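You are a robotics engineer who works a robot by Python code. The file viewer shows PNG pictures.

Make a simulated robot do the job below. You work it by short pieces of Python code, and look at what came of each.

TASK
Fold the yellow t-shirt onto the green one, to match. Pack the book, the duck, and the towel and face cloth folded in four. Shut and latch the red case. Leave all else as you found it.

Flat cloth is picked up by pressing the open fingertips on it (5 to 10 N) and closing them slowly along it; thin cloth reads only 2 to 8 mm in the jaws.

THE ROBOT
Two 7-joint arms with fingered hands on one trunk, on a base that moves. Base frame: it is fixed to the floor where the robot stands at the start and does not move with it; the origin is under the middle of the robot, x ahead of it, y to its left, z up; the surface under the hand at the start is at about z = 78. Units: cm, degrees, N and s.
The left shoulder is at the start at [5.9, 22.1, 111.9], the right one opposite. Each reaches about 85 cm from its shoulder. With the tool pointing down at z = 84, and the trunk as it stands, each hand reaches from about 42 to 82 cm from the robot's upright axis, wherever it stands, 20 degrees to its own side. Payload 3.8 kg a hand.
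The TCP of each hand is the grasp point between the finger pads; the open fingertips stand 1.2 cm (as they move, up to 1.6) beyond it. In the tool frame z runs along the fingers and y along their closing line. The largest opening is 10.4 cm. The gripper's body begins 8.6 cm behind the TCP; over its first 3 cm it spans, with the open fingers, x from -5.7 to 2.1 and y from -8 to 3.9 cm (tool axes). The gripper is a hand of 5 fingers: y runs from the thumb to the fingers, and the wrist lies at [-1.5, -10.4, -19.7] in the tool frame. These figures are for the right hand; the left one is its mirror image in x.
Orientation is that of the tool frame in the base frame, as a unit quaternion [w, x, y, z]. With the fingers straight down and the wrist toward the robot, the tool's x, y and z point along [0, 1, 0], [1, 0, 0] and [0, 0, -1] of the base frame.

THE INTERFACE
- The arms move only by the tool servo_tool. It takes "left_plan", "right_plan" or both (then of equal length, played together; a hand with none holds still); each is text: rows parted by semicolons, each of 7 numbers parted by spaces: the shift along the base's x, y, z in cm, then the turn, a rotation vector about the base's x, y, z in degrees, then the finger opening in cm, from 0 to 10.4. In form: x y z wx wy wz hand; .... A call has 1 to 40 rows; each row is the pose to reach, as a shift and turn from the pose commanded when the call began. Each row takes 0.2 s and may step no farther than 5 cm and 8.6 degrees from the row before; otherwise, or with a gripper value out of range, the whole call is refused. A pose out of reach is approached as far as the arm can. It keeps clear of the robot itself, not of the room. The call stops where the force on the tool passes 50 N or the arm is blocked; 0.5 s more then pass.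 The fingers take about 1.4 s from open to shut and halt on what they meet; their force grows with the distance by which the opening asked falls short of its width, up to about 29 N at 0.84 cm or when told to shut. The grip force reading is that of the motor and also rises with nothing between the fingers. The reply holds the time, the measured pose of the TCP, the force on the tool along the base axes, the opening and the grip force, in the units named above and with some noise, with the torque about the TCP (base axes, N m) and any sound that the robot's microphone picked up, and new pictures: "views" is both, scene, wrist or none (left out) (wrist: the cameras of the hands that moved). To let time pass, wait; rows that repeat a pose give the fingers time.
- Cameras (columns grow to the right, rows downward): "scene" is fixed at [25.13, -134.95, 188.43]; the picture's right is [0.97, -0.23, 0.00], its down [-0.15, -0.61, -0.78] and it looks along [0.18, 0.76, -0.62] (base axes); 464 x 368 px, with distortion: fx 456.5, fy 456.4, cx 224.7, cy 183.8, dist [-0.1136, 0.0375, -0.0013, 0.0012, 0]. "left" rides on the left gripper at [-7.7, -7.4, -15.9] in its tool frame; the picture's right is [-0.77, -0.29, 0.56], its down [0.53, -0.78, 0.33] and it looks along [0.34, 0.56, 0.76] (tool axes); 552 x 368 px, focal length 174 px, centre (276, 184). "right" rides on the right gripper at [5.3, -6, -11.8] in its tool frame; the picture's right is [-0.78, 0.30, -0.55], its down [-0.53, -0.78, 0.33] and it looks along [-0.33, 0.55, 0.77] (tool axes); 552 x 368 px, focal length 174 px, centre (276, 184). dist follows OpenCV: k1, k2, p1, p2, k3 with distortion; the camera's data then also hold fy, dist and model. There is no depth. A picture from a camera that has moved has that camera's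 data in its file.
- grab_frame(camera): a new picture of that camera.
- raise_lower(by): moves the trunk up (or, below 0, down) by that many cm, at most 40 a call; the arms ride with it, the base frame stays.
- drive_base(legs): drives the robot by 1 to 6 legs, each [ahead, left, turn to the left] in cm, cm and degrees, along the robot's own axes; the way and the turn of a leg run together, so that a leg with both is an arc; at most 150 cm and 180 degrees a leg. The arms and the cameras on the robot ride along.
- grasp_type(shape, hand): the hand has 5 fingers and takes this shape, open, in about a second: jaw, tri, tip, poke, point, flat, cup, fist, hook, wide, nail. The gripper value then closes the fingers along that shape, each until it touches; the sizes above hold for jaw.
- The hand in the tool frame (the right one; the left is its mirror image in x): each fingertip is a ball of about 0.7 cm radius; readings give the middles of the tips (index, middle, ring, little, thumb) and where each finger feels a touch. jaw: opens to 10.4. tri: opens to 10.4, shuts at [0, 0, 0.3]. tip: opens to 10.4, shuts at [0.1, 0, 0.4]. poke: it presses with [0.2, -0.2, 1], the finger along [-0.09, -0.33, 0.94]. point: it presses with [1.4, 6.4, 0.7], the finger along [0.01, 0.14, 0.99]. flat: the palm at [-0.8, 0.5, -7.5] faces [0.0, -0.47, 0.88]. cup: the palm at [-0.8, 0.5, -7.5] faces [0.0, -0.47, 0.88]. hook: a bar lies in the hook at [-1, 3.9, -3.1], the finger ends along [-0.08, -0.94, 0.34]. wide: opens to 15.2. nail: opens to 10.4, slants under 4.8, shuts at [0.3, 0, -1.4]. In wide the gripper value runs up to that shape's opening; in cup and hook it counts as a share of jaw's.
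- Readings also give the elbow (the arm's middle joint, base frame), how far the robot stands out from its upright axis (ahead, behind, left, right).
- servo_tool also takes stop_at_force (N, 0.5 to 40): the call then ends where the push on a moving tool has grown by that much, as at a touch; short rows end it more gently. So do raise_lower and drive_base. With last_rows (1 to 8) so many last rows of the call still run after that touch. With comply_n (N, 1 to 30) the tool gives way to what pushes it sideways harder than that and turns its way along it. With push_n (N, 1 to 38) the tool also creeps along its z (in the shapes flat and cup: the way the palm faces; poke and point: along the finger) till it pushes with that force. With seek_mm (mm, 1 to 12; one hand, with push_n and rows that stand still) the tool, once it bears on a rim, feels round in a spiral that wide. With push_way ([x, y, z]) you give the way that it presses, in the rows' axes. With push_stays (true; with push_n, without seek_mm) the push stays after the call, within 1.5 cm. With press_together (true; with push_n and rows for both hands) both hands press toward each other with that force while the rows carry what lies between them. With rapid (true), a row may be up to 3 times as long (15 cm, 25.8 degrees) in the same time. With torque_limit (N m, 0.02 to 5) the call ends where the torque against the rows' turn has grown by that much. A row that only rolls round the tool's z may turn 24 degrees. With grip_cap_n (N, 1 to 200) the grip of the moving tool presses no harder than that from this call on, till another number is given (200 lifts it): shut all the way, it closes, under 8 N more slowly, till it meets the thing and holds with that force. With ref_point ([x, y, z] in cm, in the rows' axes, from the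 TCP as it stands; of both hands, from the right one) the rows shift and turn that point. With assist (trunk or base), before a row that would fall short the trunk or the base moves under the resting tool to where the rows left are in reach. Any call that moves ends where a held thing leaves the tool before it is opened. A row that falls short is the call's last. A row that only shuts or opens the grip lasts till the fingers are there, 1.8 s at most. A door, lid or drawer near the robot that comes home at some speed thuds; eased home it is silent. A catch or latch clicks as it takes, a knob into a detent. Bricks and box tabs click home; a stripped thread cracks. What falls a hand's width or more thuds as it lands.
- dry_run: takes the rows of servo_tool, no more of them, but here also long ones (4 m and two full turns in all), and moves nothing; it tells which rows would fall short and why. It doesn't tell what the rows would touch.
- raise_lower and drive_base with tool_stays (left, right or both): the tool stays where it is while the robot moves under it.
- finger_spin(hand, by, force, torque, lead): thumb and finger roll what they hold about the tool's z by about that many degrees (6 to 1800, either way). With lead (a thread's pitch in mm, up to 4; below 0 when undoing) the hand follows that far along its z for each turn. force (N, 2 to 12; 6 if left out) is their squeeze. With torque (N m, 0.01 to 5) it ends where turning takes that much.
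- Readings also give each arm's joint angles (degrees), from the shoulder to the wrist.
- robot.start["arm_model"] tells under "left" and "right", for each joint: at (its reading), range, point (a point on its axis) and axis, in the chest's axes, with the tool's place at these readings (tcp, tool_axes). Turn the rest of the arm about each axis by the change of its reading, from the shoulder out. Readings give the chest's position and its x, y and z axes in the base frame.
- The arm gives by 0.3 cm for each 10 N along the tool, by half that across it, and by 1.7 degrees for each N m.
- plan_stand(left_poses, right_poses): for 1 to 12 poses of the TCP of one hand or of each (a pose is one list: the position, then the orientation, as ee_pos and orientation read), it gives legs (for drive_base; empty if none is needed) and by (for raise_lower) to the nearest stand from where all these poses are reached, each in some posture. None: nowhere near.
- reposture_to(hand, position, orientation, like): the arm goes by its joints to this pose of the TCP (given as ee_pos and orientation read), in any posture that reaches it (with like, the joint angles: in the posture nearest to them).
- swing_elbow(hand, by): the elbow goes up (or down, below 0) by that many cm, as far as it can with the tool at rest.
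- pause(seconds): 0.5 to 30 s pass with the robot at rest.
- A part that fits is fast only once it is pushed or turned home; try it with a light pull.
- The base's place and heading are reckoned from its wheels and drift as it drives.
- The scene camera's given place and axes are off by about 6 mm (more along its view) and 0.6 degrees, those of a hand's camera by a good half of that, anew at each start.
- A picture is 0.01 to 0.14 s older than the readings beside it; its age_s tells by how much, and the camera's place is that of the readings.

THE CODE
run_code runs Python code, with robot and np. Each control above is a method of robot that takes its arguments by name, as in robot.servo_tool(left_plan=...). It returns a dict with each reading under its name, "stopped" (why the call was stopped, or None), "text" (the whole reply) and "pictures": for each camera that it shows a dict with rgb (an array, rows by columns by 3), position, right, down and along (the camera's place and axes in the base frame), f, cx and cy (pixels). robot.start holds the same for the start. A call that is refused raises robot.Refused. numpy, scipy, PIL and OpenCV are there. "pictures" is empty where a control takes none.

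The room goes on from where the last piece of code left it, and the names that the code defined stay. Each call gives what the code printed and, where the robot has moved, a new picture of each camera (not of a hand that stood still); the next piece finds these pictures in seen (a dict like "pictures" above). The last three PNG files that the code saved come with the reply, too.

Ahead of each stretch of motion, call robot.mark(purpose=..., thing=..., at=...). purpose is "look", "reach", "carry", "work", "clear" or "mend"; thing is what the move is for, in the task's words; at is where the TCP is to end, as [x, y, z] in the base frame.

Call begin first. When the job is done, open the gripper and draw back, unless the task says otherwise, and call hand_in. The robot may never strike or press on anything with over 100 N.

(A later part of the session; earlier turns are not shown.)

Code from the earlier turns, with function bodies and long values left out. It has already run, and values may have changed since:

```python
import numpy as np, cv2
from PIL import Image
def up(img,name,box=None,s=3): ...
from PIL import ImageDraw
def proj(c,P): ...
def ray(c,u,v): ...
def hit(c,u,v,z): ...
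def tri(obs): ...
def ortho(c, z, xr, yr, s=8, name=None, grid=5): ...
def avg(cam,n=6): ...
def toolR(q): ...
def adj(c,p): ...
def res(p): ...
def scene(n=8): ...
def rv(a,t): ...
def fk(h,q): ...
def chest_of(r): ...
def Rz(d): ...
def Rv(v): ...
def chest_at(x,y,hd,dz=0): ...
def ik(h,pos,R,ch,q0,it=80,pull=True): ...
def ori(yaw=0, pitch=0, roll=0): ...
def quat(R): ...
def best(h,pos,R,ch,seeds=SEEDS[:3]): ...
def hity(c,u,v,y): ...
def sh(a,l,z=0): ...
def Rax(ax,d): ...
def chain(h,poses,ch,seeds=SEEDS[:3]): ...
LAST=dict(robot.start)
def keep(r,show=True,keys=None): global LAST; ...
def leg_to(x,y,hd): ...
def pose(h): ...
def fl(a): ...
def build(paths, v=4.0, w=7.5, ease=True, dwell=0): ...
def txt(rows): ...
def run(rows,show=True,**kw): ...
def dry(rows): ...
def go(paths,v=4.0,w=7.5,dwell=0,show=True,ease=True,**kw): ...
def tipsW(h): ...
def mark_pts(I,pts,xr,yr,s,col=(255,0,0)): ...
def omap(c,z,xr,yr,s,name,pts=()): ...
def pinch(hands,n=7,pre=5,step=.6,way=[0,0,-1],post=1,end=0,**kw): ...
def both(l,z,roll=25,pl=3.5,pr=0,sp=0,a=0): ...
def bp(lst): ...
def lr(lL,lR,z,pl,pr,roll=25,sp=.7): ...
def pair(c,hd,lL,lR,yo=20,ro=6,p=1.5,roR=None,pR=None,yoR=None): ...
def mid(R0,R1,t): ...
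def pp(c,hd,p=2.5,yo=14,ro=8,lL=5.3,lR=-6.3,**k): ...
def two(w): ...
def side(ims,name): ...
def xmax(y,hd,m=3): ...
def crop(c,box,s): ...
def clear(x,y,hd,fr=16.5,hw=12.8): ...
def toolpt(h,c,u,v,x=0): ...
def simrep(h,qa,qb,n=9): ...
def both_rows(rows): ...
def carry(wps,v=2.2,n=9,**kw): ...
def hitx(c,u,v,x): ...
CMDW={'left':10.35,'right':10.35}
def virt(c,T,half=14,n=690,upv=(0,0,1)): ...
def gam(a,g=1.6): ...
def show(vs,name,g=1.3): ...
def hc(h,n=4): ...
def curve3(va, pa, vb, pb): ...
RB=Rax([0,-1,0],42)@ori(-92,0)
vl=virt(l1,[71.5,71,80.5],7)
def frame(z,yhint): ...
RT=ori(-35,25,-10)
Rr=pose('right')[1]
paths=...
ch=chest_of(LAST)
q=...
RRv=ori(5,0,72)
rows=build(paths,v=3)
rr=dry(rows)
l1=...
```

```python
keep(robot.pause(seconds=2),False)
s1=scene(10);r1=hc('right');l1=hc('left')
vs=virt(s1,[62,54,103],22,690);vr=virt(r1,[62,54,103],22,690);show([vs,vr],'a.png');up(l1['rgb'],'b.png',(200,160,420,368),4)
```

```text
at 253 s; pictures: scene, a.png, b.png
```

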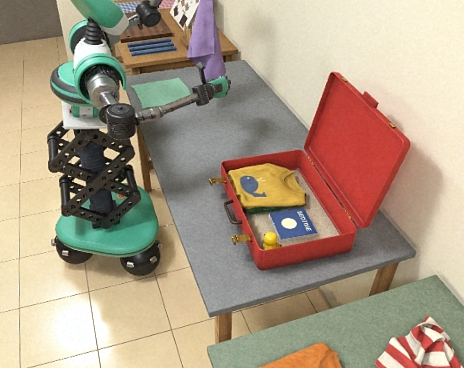

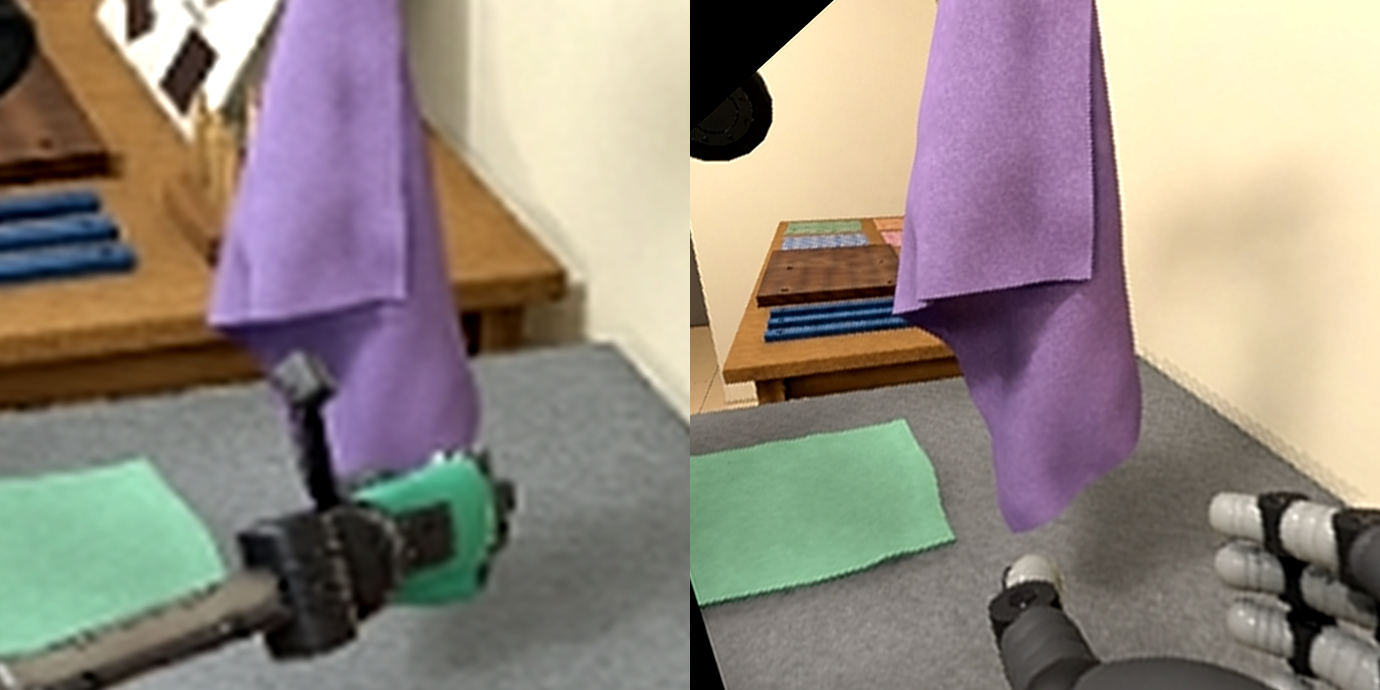

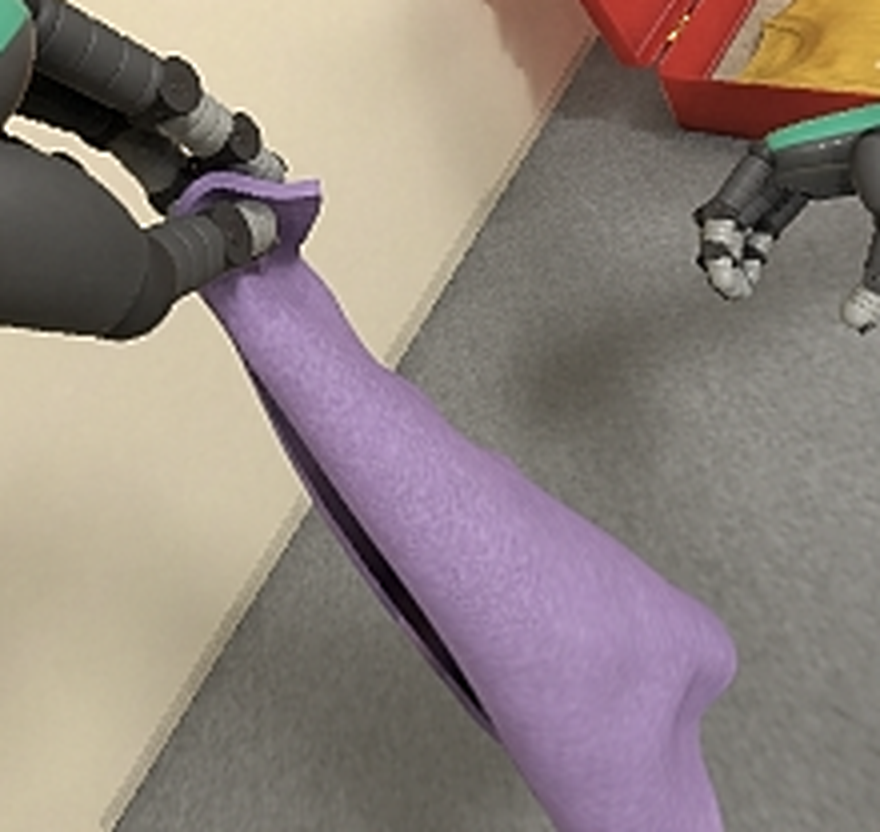

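```python
def epi(vA,uv,vB,ds,I,off=0,col=(255,0,0)):
    D=ImageDraw.Draw(I);d=ray(vA,*uv)
    for t in ds:
        P=vA['position']+d*t;u,v=proj(vB,P);D.ellipse([u-2+off,v-2,u+2+off,v+2],fill=col);D.text((u+4+off,v),'%.0f'%P[1],fill=col)
vl=virt(l1,[62,54,108],20,900,upv=(1,0,0));I=Image.fromarray(gam(vl['rgb'],1.3))
epi(vr,(401,278),vl,np.arange(18,36,2),I);epi(vr,(205,313),vl,np.arange(18,40,2),I,col=(0,0,255));epi(vr,(228,300),vl,np.arange(18,40,2),I,col=(0,140,0));epi(vr,(325,531),vl,np.arange(28,50,2),I,col=(0,0,0))
I.save('a.png')
print(tri([(vs,405,298),(vr,401,278)]),tri([(vs,208,322),(vr,205,313)]))
for t in (22,24,26,28):print(np.round(vr['position']+ray(vr,401,278)*t,1))
```

```text
(array([ 64.80370781,  50.63889691, 107.75676217]), [0.46158045114253005, 0.4615804511425264]) (array([ 53.38025219,  54.17053708, 105.49877928]), [0.2779665828079338, 0.27796658280792724])
[ 61.2  41.5 110.6]
[ 61.8  43.3 110.1]
[ 62.5  45.1 109.6]
[ 63.1  46.9 109.1]
at 253 s; pictures: a.png
```

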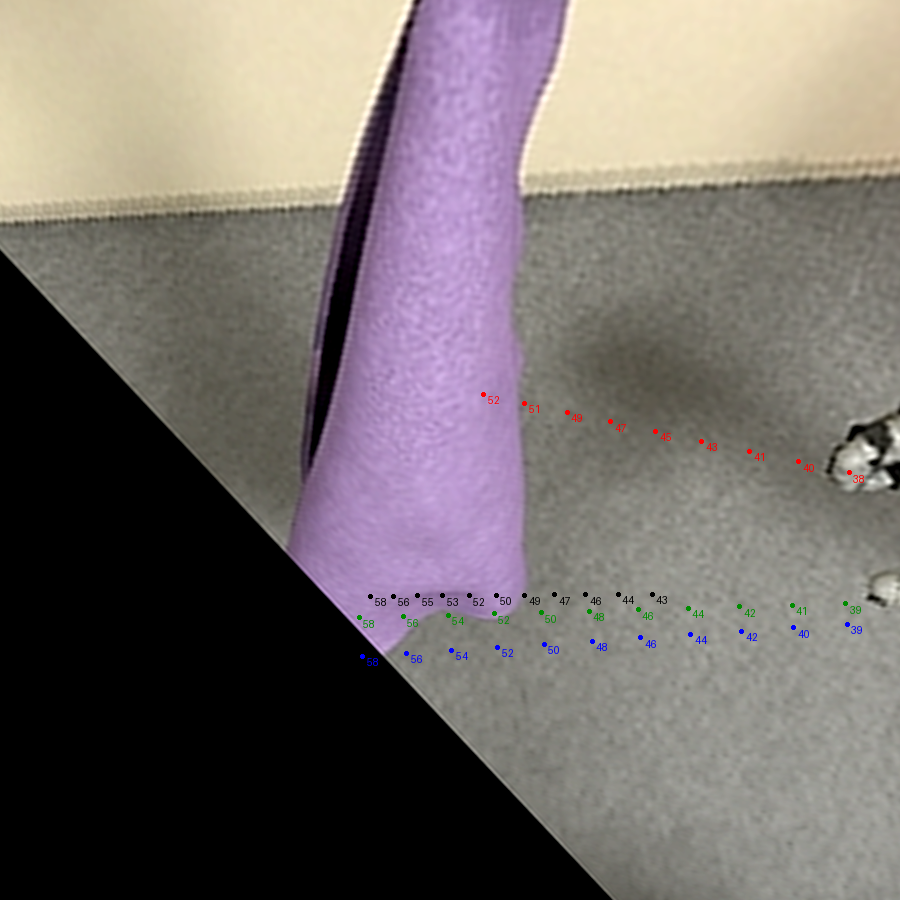

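```python
robot.mark(purpose='reach',thing='towel',at=[60,50,107])
keep(robot.grasp_type(shape='tri',hand='right'),False);CMDW['right']=10.35
RT2=Rz(-65)@RT;RRv=ori(20,0,62)
rows=build({'left':[([63,54,133],RT2,0)],'right':[([63,40,106],RRv,3.6)]},w=5);rr=dry(rows)
if 'every row' in rr['text']:
    r=run(rows);keep(robot.pause(seconds=2.5),False)
    s1=scene();r1=hc('right');l1=hc('left')
    vs=virt(s1,[62,53,106],15,460);vr=virt(r1,[62,53,106],15,460);vl=virt(l1,[62,53,106],15,460,upv=(1,0,0));show([vs,vr,vl],'a.png')
```

```text
dry 15 rows: left hand would fall short: row 10, 11, 12, 13, 14, 15 (row 10: the arm is stretched; short by 0.2 cm and 4.0 degrees; no clear posture reaches the last pose from here; it does with the base 10.0 cm ahead and 0.0 to the left and the trunk moved by 15.0; with assist the robot looks for a place from which the rows are in reach)
left fingertips at the last pose, as now bent (base frame): [[61.6, 53.4, 133.1], [63.9, 54.0, 132.8], [67.1, 56.3, 138.2], [68.4, 56.3, 138.4], [62.7, 54.5, 132.7]]
right fingertips at the last pose, as now bent (base frame): [[68.3, 42.5, 106.6], [68.6, 41.9, 105.0], [64.4, 34.2, 106.3], [64.5, 33.2, 105.6], [57.4, 38.1, 105.9]]
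at 254 s; pictures: scene, right
```

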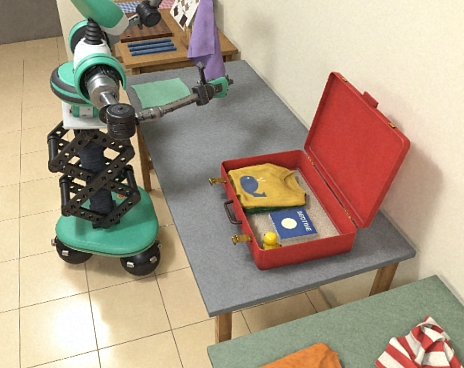

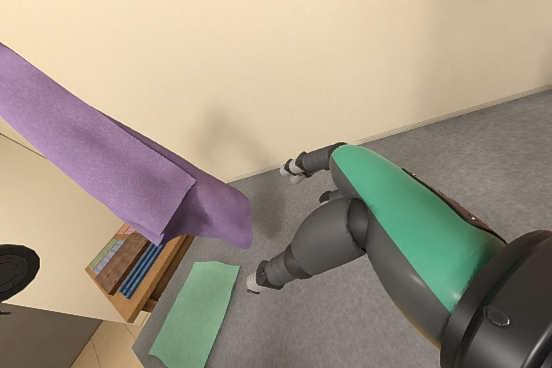

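```python
RT2=Rz(-65)@ori(-35,25,-3)
rows=build({'left':[([56.5,54,129.5],RT2,0)],'right':[([58,39,102],RRv,3.6)]},w=5);rr=dry(rows)
if 'every row' in rr['text']:
    r=run(rows);keep(robot.pause(seconds=2.5),False)
    s1=scene();r1=hc('right');l1=hc('left');T=[56,53,103]
    vs=virt(s1,T,15,460);vr=virt(r1,T,15,460);vl=virt(l1,T,15,460,upv=(1,0,0));show([vs,vr,vl],'a.png')
```

```text
dry 14 rows: every row is in reach
left fingertips at the last pose, as now bent (base frame): [[55.1, 53.4, 129.5], [57.4, 54.0, 129.4], [59.9, 56.6, 135.1], [61.1, 56.7, 135.4], [56.2, 54.5, 129.2]]
right fingertips at the last pose, as now bent (base frame): [[63.3, 41.5, 102.6], [63.6, 40.9, 101.0], [59.5, 33.0, 102.4], [59.7, 32.0, 101.6], [52.4, 37.1, 101.9]]
t 259.7 stopped: None base [7.76, 47.73, 5.7] chest [9.63, 47.91, 112.36]
  left [56.51, 54.0, 129.52] F [1.0, 2.4, 0.6] w 0.0 g 29.3 q [113.4, 11.1, -39.0, 44.8, 121.2, -105.0, -42.8]
  right [58.03, 38.97, 102.03] F [0.4, -0.4, -0.3] w 3.52 g 0.2 q [55.2, 73.1, -42.6, 112.6, 124.3, -42.0, 24.7]
  > left joints allow a turn about the tool's z of: [10.0, -160.0]
  > right joints allow a turn about the tool's z of: [160.0, -130.0]
at 263 s; pictures: scene, right, left, a.png
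```

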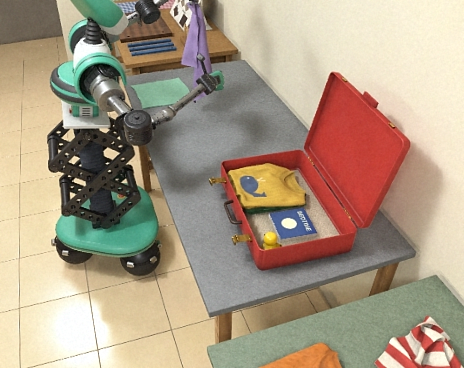

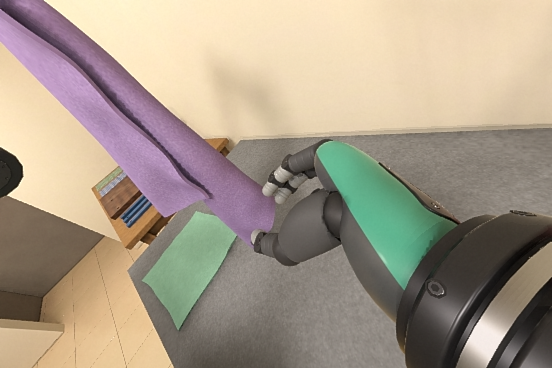

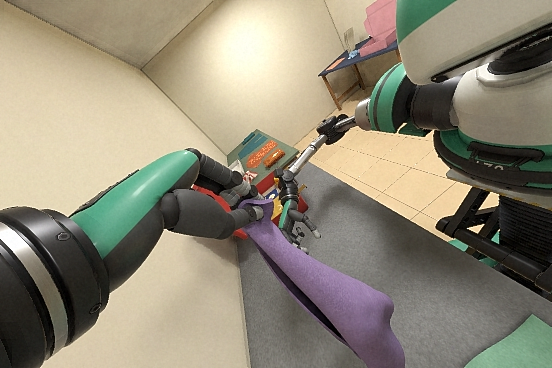

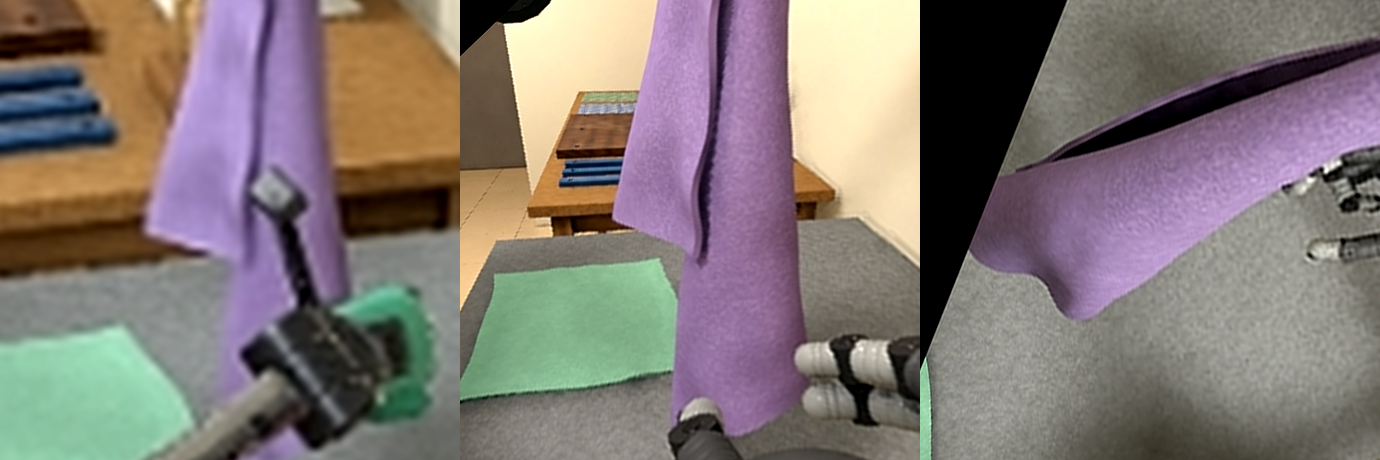

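```python
r1=hc('right',6);s1=scene(10);l1=hc('left',4)
vr=virt(r1,[55,51,104],8,690);vl=virt(l1,[55,52,103],12,690,upv=(0,-1,0));show([vr,vl],'a.png')
print(np.round(vr['position'],1),np.round(vl['position'],1))
vr0=virt(r1,T,15,460)
for z in (101.7,102.2,102.7):print(np.round(hit(vr0,240,260,z),1))
print(tri([(vs,243,258),(vr0,240,260)]),tri([(vs,145,232),(vr0,153,221)]))
```

```text
[ 54.7  27.4 115.6] [ 49.5  70.4 138.9]
[ 56.5  51.3 101.7]
[ 56.5  50.5 102.2]
[ 56.4  49.6 102.7]
(array([ 56.53885747,  51.11818003, 101.80837301]), [0.009758231614123206, 0.009758231614116687]) (array([ 50.71707885,  55.45117612, 102.39371581]), [0.21780103323679878, 0.21780103323681807])
at 263 s; pictures: a.png
```

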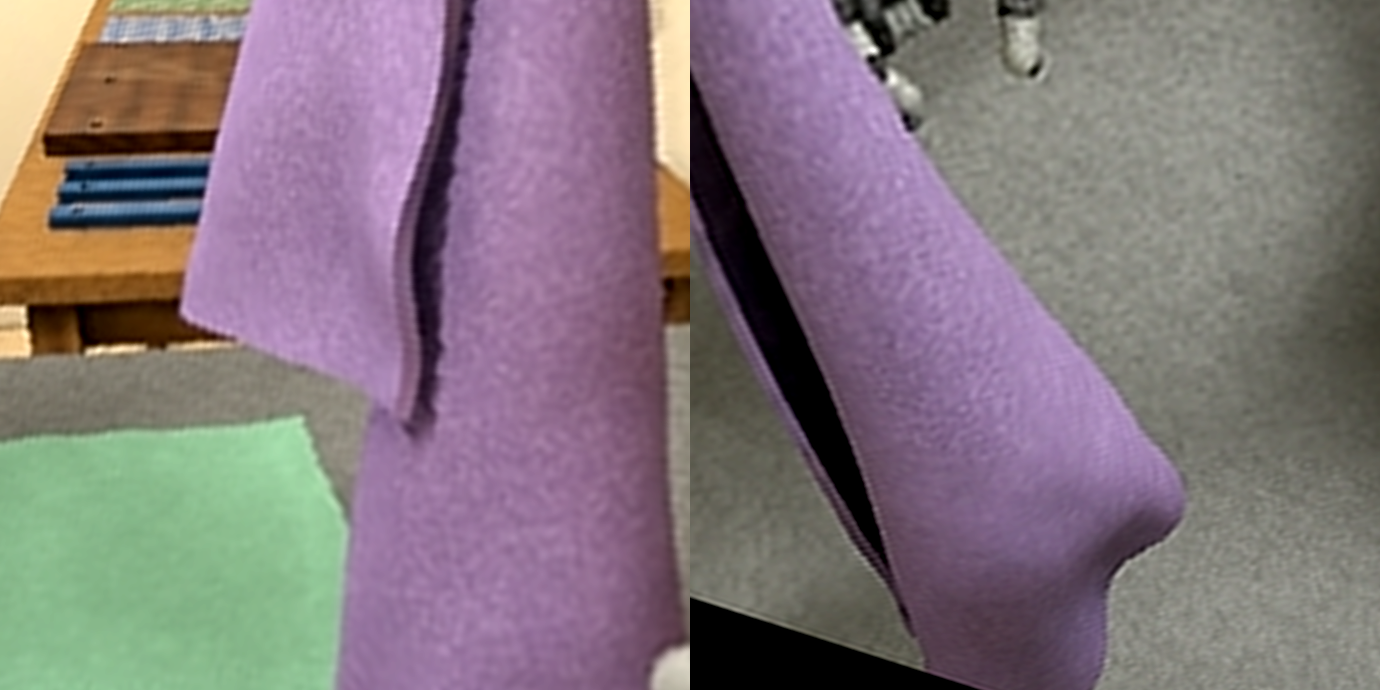

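```python
RT3=ori(-55,32,-5);RRv=ori(15,0,50)
pr,Rr=pose('right')
paths={'left':[([68,68,129],RT3,0),([69,68,124],RT3,0),([69,60,117],ori(-55,25,-5),0),([68,45,110.5],ori(-55,15,-5),0)],
       'right':[([61,34,100],mid(Rr,RRv,.4),3.6),([62,32,98],mid(Rr,RRv,.5),3.6),([64,31,95],mid(Rr,RRv,.7),3.6),([67,30,91],RRv,3.6)]}
rows=build(paths,v=[2.6,1.8,2,2],w=5);rr=dry(rows)
if 'every row' in rr['text']:
    robot.mark(purpose='work',thing='towel',at=[68,45,110.5])
    r=run(rows)
    s1=scene();r1=hc('right');l1=hc('left');T=[68,50,90]
    vs=virt(s1,T,22,690);vr=virt(r1,T,22,690);show([vs,vr],'a.png')
```

```text
dry 27 rows: every row is in reach
left fingertips at the last pose, as now bent (base frame): [[67.6, 43.6, 110.3], [68.6, 45.9, 110.4], [69.3, 48.5, 116.4], [70.2, 49.4, 116.8], [67.2, 45.1, 110.2]]
right fingertips at the last pose, as now bent (base frame): [[69.2, 31.5, 91.4], [69.5, 30.4, 90.0], [67.8, 24.2, 92.6], [68.1, 23.0, 92.2], [64.4, 29.5, 90.8]]
t 268.8 stopped: None base [7.76, 47.73, 5.7] chest [9.69, 47.92, 112.28]
  left [68.03, 45.01, 110.48] F [0.4, 1.7, 0.1] w 0.0 g 29.3 q [99.9, 16.3, -62.3, 71.0, 91.7, -65.1, -7.4]
  right [66.97, 30.09, 91.02] F [0.4, -0.1, -0.4] w 3.52 g 0.0 q [56.0, 65.6, -47.8, 88.9, 118.9, -48.1, 7.1]
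  > left joints allow a turn about the tool's z of: [40.0, -130.0]
  > right joints allow a turn about the tool's z of: [140.0, -80.0]
at 269 s; pictures: scene, right, left, a.png
```

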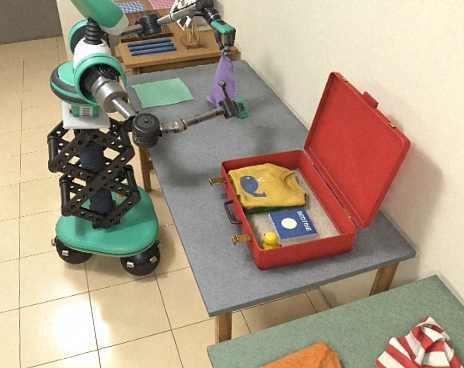

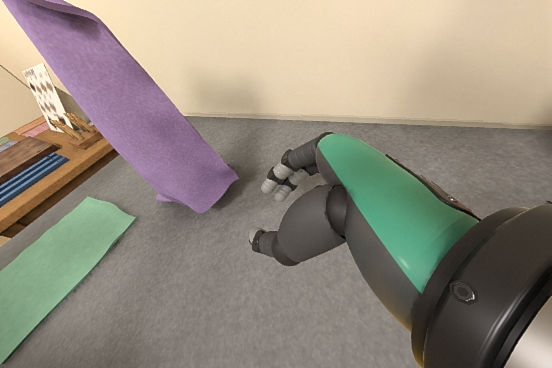

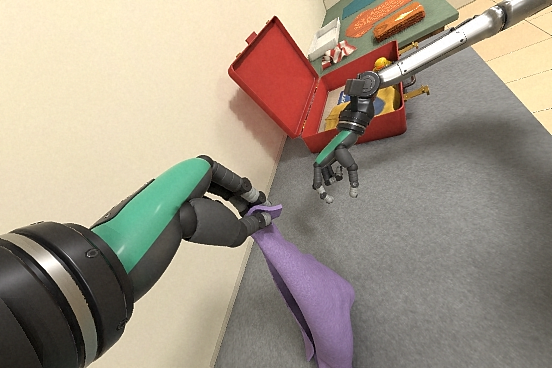

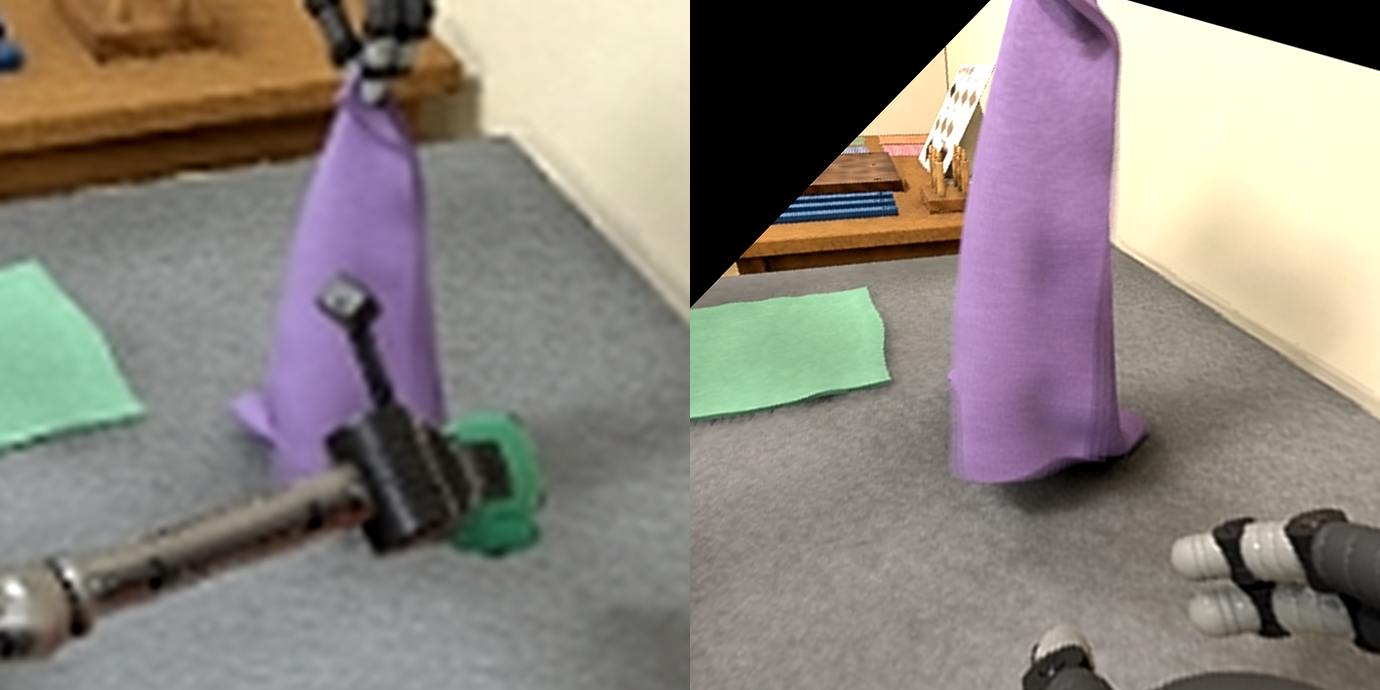

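```python
keep(robot.pause(seconds=1.5),False)
s1=scene();r1=hc('right',6);l1=hc('left',4)
vr=virt(r1,[69,50,86],12,690);vl=virt(l1,[69,52,88],16,690,upv=(0,-1,0));show([vr,vl],'a.png',1.6)
```

```text
at 272 s; pictures: scene, a.png
```

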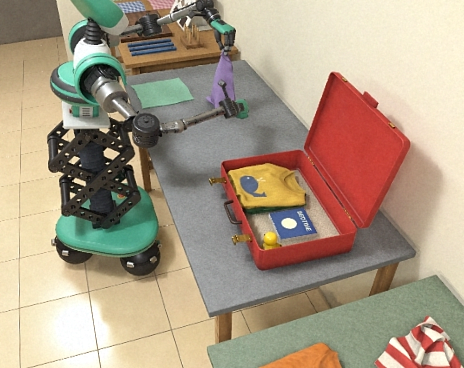

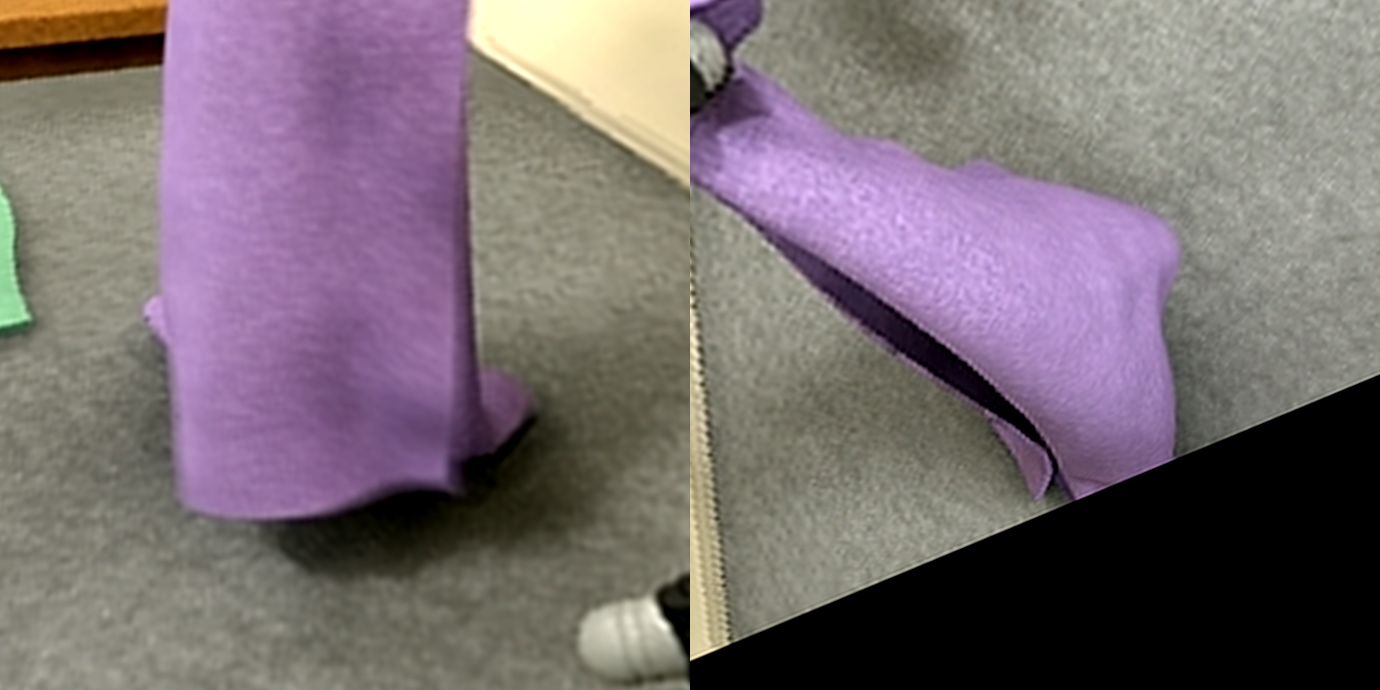

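```python
sc=scene(8); cl=hc('left',6); cr=hc('right',6)
from PIL import Image
Image.fromarray(cv2.resize(sc['rgb'],None,fx=2.5,fy=2.5,interpolation=cv2.INTER_CUBIC)).save('s.png')
Image.fromarray(cv2.resize(cl['rgb'],None,fx=2,fy=2,interpolation=cv2.INTER_CUBIC)).save('l.png')
Image.fromarray(cv2.resize(cr['rgb'],None,fx=2,fy=2,interpolation=cv2.INTER_CUBIC)).save('r.png')
print(cl['position'],cr['position'])
```

```text
[ 53.62268872  50.40343191 123.61121539] [ 62.12689224  21.88271887 105.59603149]
at 275 s; pictures: s.png, l.png, r.png
```

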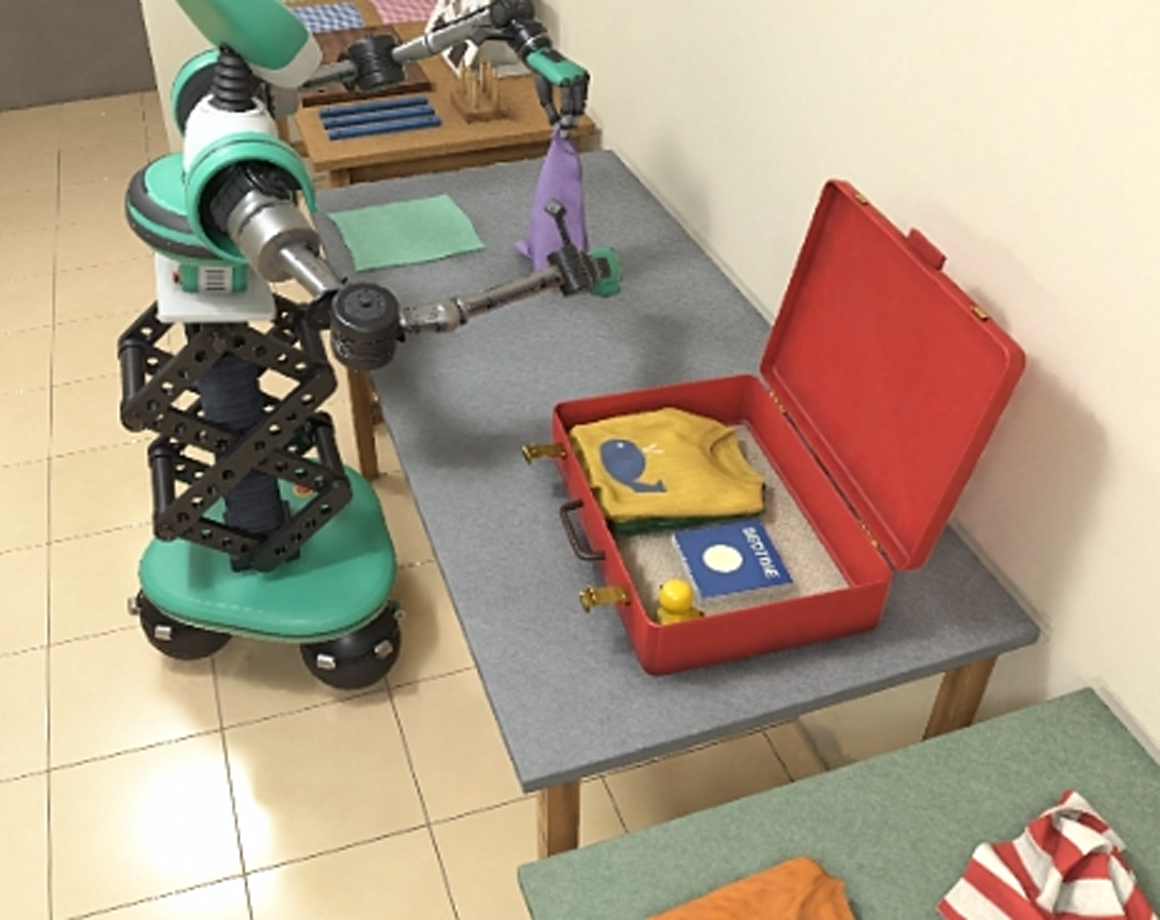

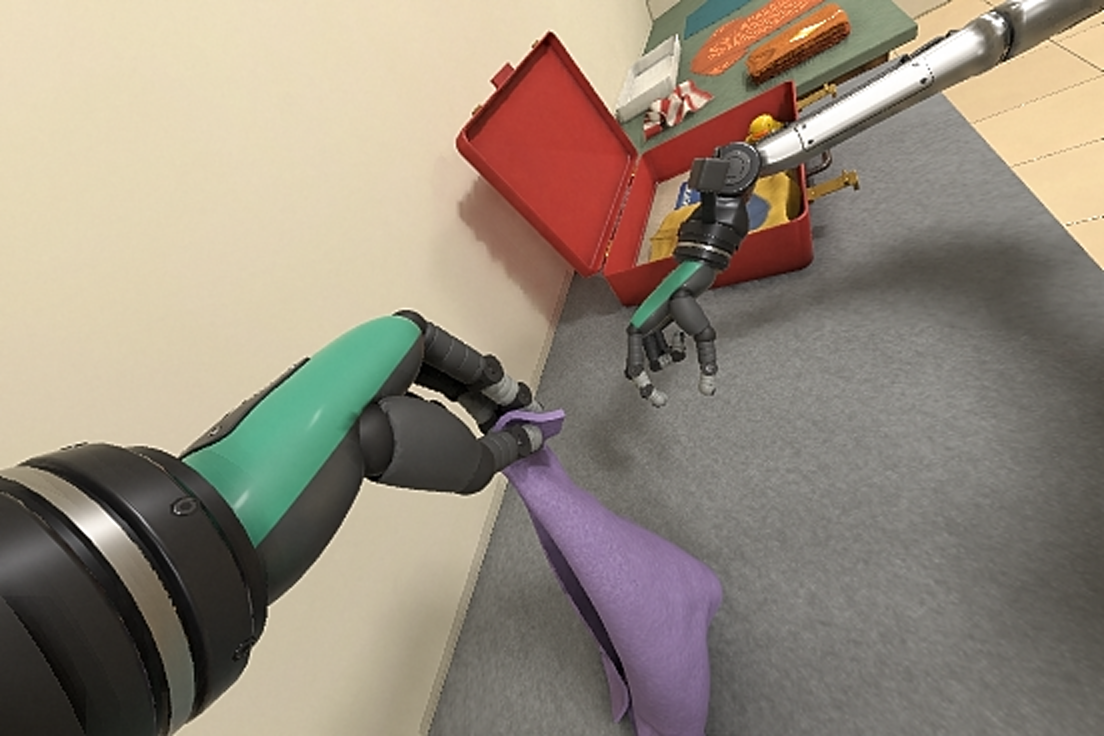

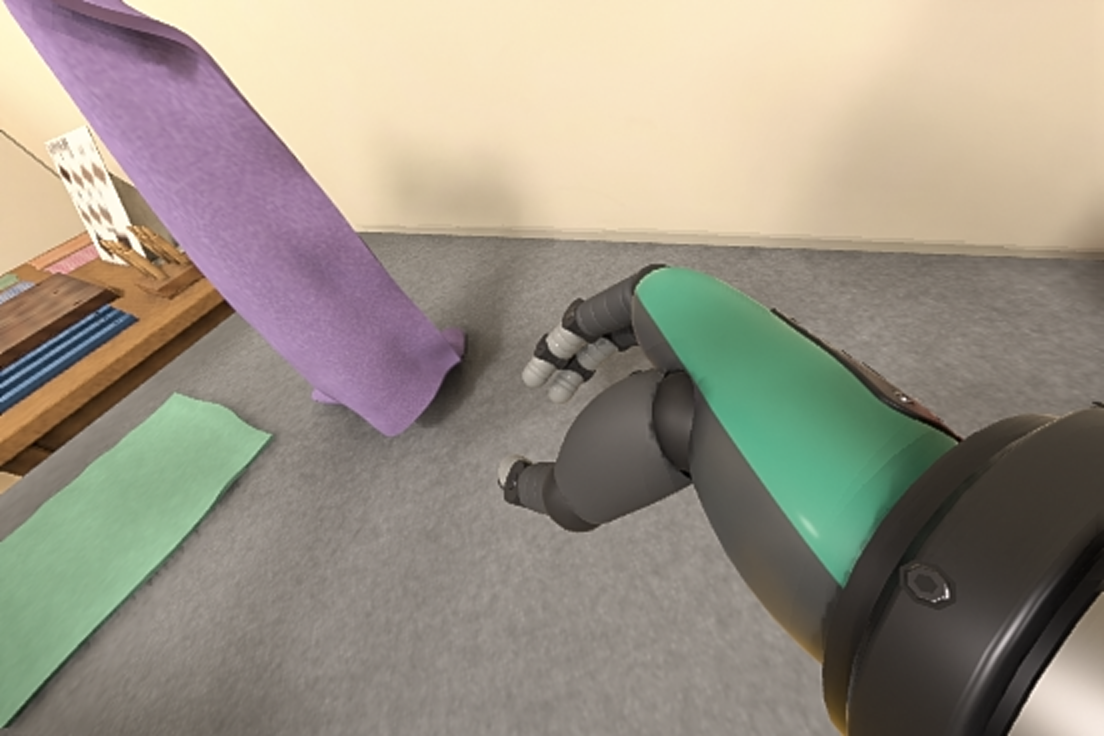

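```python
vr=virt(cr,(68,50,94),half=20,n=800); vl=virt(cl,(68,52,88),half=16,n=800); vs_=virt(sc,(68,52,94),half=22,n=800)
show([vr,vl],'a.png'); show([vs_],'b.png')
print(pose('left'),pose('right'))
print(tipsW('left'))
```

```text
(array([ 67.98,  45.  , 110.49]), array([[ 0.83063563,  0.55116172,  0.07915311],
       [ 0.55116172, -0.79364311, -0.25758761],
       [-0.07915311,  0.25758761, -0.96300748]])) (array([67.  , 30.07, 90.99]), array([[-0.16416874,  0.96488106, -0.20506866],
       [ 0.62006279,  0.26262338,  0.73929094],
       [ 0.76718365, -0.00578698, -0.6414014 ]]))
[[ 67.72066435  43.65491705 110.27811117]
 [ 68.51514931  45.86750379 110.27079143]
 [ 69.3144258   48.50092359 116.40254952]
 [ 70.10584508  49.36513645 116.8283331 ]
 [ 67.4140775   45.11504677 110.15310838]]
at 275 s; pictures: a.png, b.png
```

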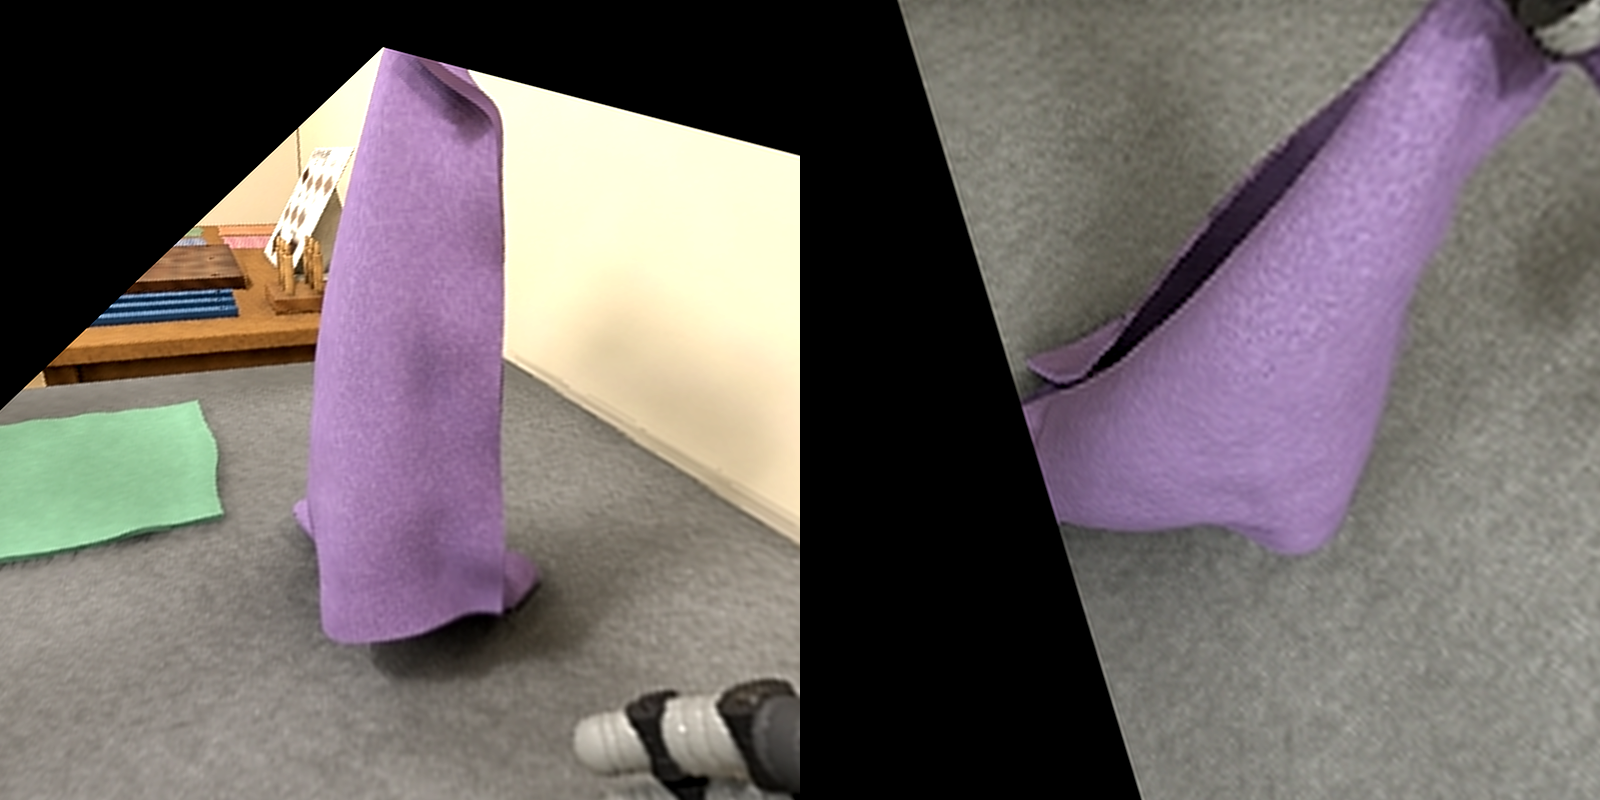

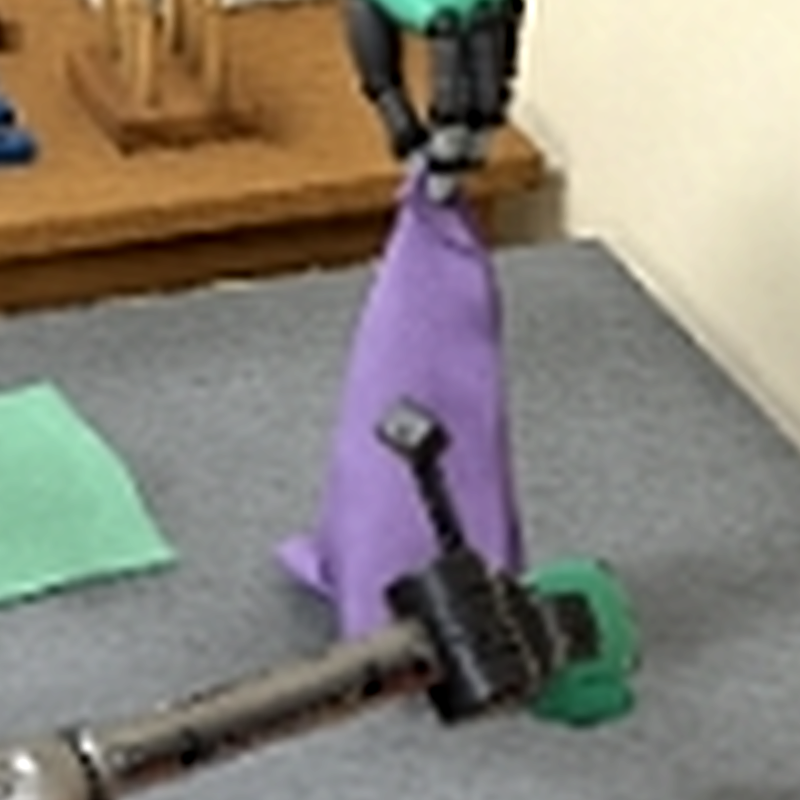

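```python
P0=pose('left')[0]
d=ray(vr,502,612);o=np.array(vr['position'])
for t in np.arange(28,46,2):
    P=o+t*d;print(t,P.round(1),round(np.linalg.norm(P-P0),1),proj(vl,P).round(0),proj(vs_,P).round(0))
print(tri([(vr,340,641),(vl,497,553)]))
print(tri([(vr,293,512),(vs_,277,552)]))
# right edge heights
for v in (130,250,400,550):
    d=ray(vr,502,v);print(v,[( (o+t*d).round(1).tolist(),proj(vs_,o+t*d).round(0).tolist()) for t in (26,30,34)])
```

```text
28 [70.6 41.5 87.5] 23.4 [662. 372.] [492. 589.]
30 [71.2 42.9 86.2] 24.6 [621. 368.] [496. 596.]
32 [71.8 44.3 84.9] 25.9 [583. 364.] [500. 604.]
34 [72.4 45.7 83.6] 27.3 [548. 361.] [504. 611.]
36 [73.1 47.1 82.3] 28.7 [515. 357.] [509. 618.]
38 [73.7 48.5 81. ] 30.2 [485. 354.] [513. 625.]
40 [74.3 49.9 79.7] 31.8 [456. 352.] [517. 632.]
42 [74.9 51.3 78.4] 33.4 [428. 349.] [520. 639.]
44 [75.5 52.7 77.1] 35.0 [403. 346.] [524. 646.]
(array([63.99430735, 47.24582884, 81.76037082]), [0.24449711749546063, 0.2444971174954572])
(array([62.5657308 , 61.22539847, 80.77058266]), [0.45083464860463884, 0.4508346486046321])
130 [([71.2, 46.2, 106.3], [484.0, 231.0]), ([72.6, 50.0, 106.4], [492.0, 199.0]), ([74.0, 53.7, 106.5], [500.0, 168.0])]
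250 [([71.3, 45.9, 101.9], [487.0, 310.0]), ([72.8, 49.6, 101.3], [496.0, 289.0]), ([74.2, 53.3, 100.7], [505.0, 269.0])]
400 [([71.1, 44.3, 96.0], [490.0, 423.0]), ([72.5, 47.8, 94.5], [499.0, 417.0]), ([73.9, 51.2, 93.0], [507.0, 411.0])]
550 [([70.4, 41.5, 90.7], [488.0, 537.0]), ([71.7, 44.5, 88.4], [497.0, 546.0]), ([73.0, 47.5, 86.1], [506.0, 555.0])]
at 275 s; pictures: none, as the robot has not moved
```

```python
for h in ('left','right'):
    print([j['range'] for j in robot.start['arm_model'][h]['joints']] if 'joints' in robot.start['arm_model'][h] else robot.start['arm_model'][h].keys())
G=np.array([71.0,46.4,85.0])
for yaw,p,ro in [(50,0,32),(55,10,35),(60,10,30),(60,20,35),(70,20,30),(45,0,40)]:
    R=ori(yaw,p,ro)
    rows=build({'right':[((70.5,39,86.5),R,8.5),(G,R,8.5)]})
    print(yaw,p,ro,end=' : ');print(dry(rows))
```

```text
dict_keys(['at', 'range', 'point', 'axis', 'slides', 'tcp', 'tool_axes'])
dict_keys(['at', 'range', 'point', 'axis', 'slides', 'tcp', 'tool_axes'])
50 0 32 : dry 9 rows: every row is in reach
right fingertips at the last pose, as now bent (base frame): [[71.8, 48.9, 85.1], [73.0, 47.9, 84.2], [74.4, 42.6, 88.3], [75.3, 41.6, 88.4], [69.2, 44.4, 84.7]]
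{'stopped': None, 'text': 'every row is in reach\nright fingertips at the last pose, as now bent (base frame): [[71.8, 48.9, 85.1], [73.0, 47.9, 84.2], [74.4, 42.6, 88.3], [75.3, 41.6, 88.4], [69.2, 44.4, 84.7]]', 'every row is in reach': '', 'right fingertips at the last pose, as now bent (base frame)': [[71.8, 48.9, 85.1], [73.0, 47.9, 84.2], [74.4, 42.6, 88.3], [75.3, 41.6, 88.4], [69.2, 44.4, 84.7]], 'pictures': {}}
55 10 35 : dry 9 rows: every row is in reach
right fingertips at the last pose, as now bent (base frame): [[71.6, 48.9, 85.6], [72.9, 48.2, 84.6], [74.5, 42.3, 87.9], [75.6, 41.5, 87.8], [69.4, 44.4, 84.3]]
{'stopped': None, 'text': 'every row is in reach\nright fingertips at the last pose, as now bent (base frame): [[71.6, 48.9, 85.6], [72.9, 48.2, 84.6], [74.5, 42.3, 87.9], [75.6, 41.5, 87.8], [69.4, 44.4, 84.3]]', 'every row is in reach': '', 'right fingertips at the last pose, as now bent (base frame)': [[71.6, 48.9, 85.6], [72.9, 48.2, 84.6], [74.5, 42.3, 87.9], [75.6, 41.5, 87.8], [69.4, 44.4, 84.3]], 'pictures': {}}
60 10 30 : dry 10 rows: every row is in reach
right fingertips at the last pose, as now bent (base frame): [[71.4, 48.9, 85.5], [72.8, 48.3, 84.6], [74.6, 42.7, 88.3], [75.7, 42.0, 88.4], [69.6, 44.2, 84.3]]
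{'stopped': None, 'text': 'every row is in reach\nright fingertips at the last pose, as now bent (base frame): [[71.4, 48.9, 85.5], [72.8, 48.3, 84.6], [74.6, 42.7, 88.3], [75.7, 42.0, 88.4], [69.6, 44.2, 84.3]]', 'every row is in reach': '', 'right fingertips at the last pose, as now bent (base frame)': [[71.4, 48.9, 85.5], [72.8, 48.3, 84.6], [74.6, 42.7, 88.3], [75.7, 42.0, 88.4], [69.6, 44.2, 84.3]], 'pictures': {}}
60 20 35 : dry 10 rows: every row is in reach
right fingertips at the last pose, as now bent (base frame): [[71.3, 48.8, 86.0], [72.7, 48.4, 85.1], [74.6, 42.2, 87.6], [75.7, 41.5, 87.6], [69.7, 44.4, 83.9]]
{'stopped': None, 'text': 'every row is in reach\nright fingertips at the last pose, as now bent (base frame): [[71.3, 48.8, 86.0], [72.7, 48.4, 85.1], [74.6, 42.2, 87.6], [75.7, 41.5, 87.6], [69.7, 44.4, 83.9]]', 'every row is in reach': '', 'right fingertips at the last pose, as now bent (base frame)': [[71.3, 48.8, 86.0], [72.7, 48.4, 85.1], [74.6, 42.2, 87.6], [75.7, 41.5, 87.6], [69.7, 44.4, 83.9]], 'pictures': {}}
70 20 30 : dry 11 rows: every row is in reach
right fingertips at the last pose, as now bent (base frame): [[70.8, 48.8, 85.9], [72.4, 48.6, 85.1], [75.0, 42.9, 88.1], [76.1, 42.3, 88.1], [70.0, 44.2, 83.8]]
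{'stopped': None, 'text': 'every row is in reach\nright fingertips at the last pose, as now bent (base frame): [[70.8, 48.8, 85.9], [72.4, 48.6, 85.1], [75.0, 42.9, 88.1], [76.1, 42.3, 88.1], [70.0, 44.2, 83.8]]', 'every row is in reach': '', 'right fingertips at the last pose, as now bent (base frame)': [[70.8, 48.8, 85.9], [72.4, 48.6, 85.1], [75.0, 42.9, 88.1], [76.1, 42.3, 88.1], [70.0, 44.2, 83.8]], 'pictures': {}}
45 0 40 : dry 8 rows: every row is in reach
right fingertips at the last pose, as now bent (base frame): [[72.1, 48.8, 85.3], [73.1, 47.8, 84.1], [74.3, 42.0, 87.6], [75.2, 41.0, 87.4], [69.0, 44.6, 84.7]]
{'stopped': None, 'text': 'every row is in reach\nright fingertips at the last pose, as now bent (base frame): [[72.1, 48.8, 85.3], [73.1, 47.8, 84.1], [74.3, 42.0, 87.6], [75.2, 41.0, 87.4], [69.0, 44.6, 84.7]]', 'every row is in reach': '', 'right fingertips at the last pose, as now bent (base frame)': [[72.1, 48.8, 85.3], [73.1, 47.8, 84.1], [74.3, 42.0, 87.6], [75.2, 41.0, 87.4], [69.0, 44.6, 84.7]], 'pictures': {}}
at 275 s; pictures: scene
```

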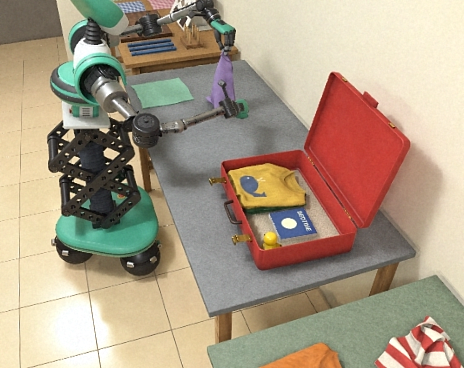

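```python
RG=ori(55,10,35)
robot.mark(purpose='reach',thing='towel',at=[71,46.4,85])
r=go({'right':[((73,39,85.8),RG,7.0)]},v=3.0)
cr2=hc('right',6); cl2=hc('left',4); sc2=scene(6)
vr2=virt(cr2,(70,47,87),half=12,n=800); vl2=virt(cl2,(69,47,86),half=12,n=800)
show([vr2,vl2],'a.png')
d=ray(vr,502,612);o=np.array(vr['position'])
for t in np.arange(32,38,1):
    P=o+t*d;print(t,P.round(1),proj(vr2,P).round(0))
print(tipsW('right').round(1)); print(proj(vr2,tipsW('right')).round(0)); print(proj(vl2,tipsW('right')).round(0))
```

```text
t 277.1 stopped: None base [7.76, 47.73, 5.7] chest [9.67, 47.88, 112.28]
  left [67.96, 44.98, 110.46] F [0.3, 1.8, -0.1] w 0.0 g 29.4 q [99.8, 16.4, -62.3, 71.2, 91.7, -65.0, -7.3]
  right [72.92, 38.95, 85.76] F [0.2, -0.1, -0.5] w 6.99 g 0.1 q [78.5, 22.6, -51.3, 29.0, 112.3, -80.7, -47.0]
  > right joints allow a turn about the tool's z of: [120.0, 0.0]
32 [71.8 44.3 84.9] [466. 514.]
33 [72.1 45.  84.3] [473. 513.]
34 [72.4 45.7 83.6] [479. 511.]
35 [72.7 46.4 83. ] [484. 510.]
36 [73.1 47.1 82.3] [489. 508.]
37 [73.4 47.8 81.7] [494. 507.]
[[74.5 42.8 86.7]
 [75.8 42.2 85.6]
 [76.6 35.  88.7]
 [77.5 34.1 88.5]
 [70.4 35.6 84.7]]
[[581. 505.]
 [629. 551.]
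 [852. 778.]
 [947. 842.]
 [433. 850.]]
[[493. 205.]
 [500. 186.]
 [727.  70.]
 [742.  43.]
 [738. 306.]]
at 277 s; pictures: scene, right, a.png
```

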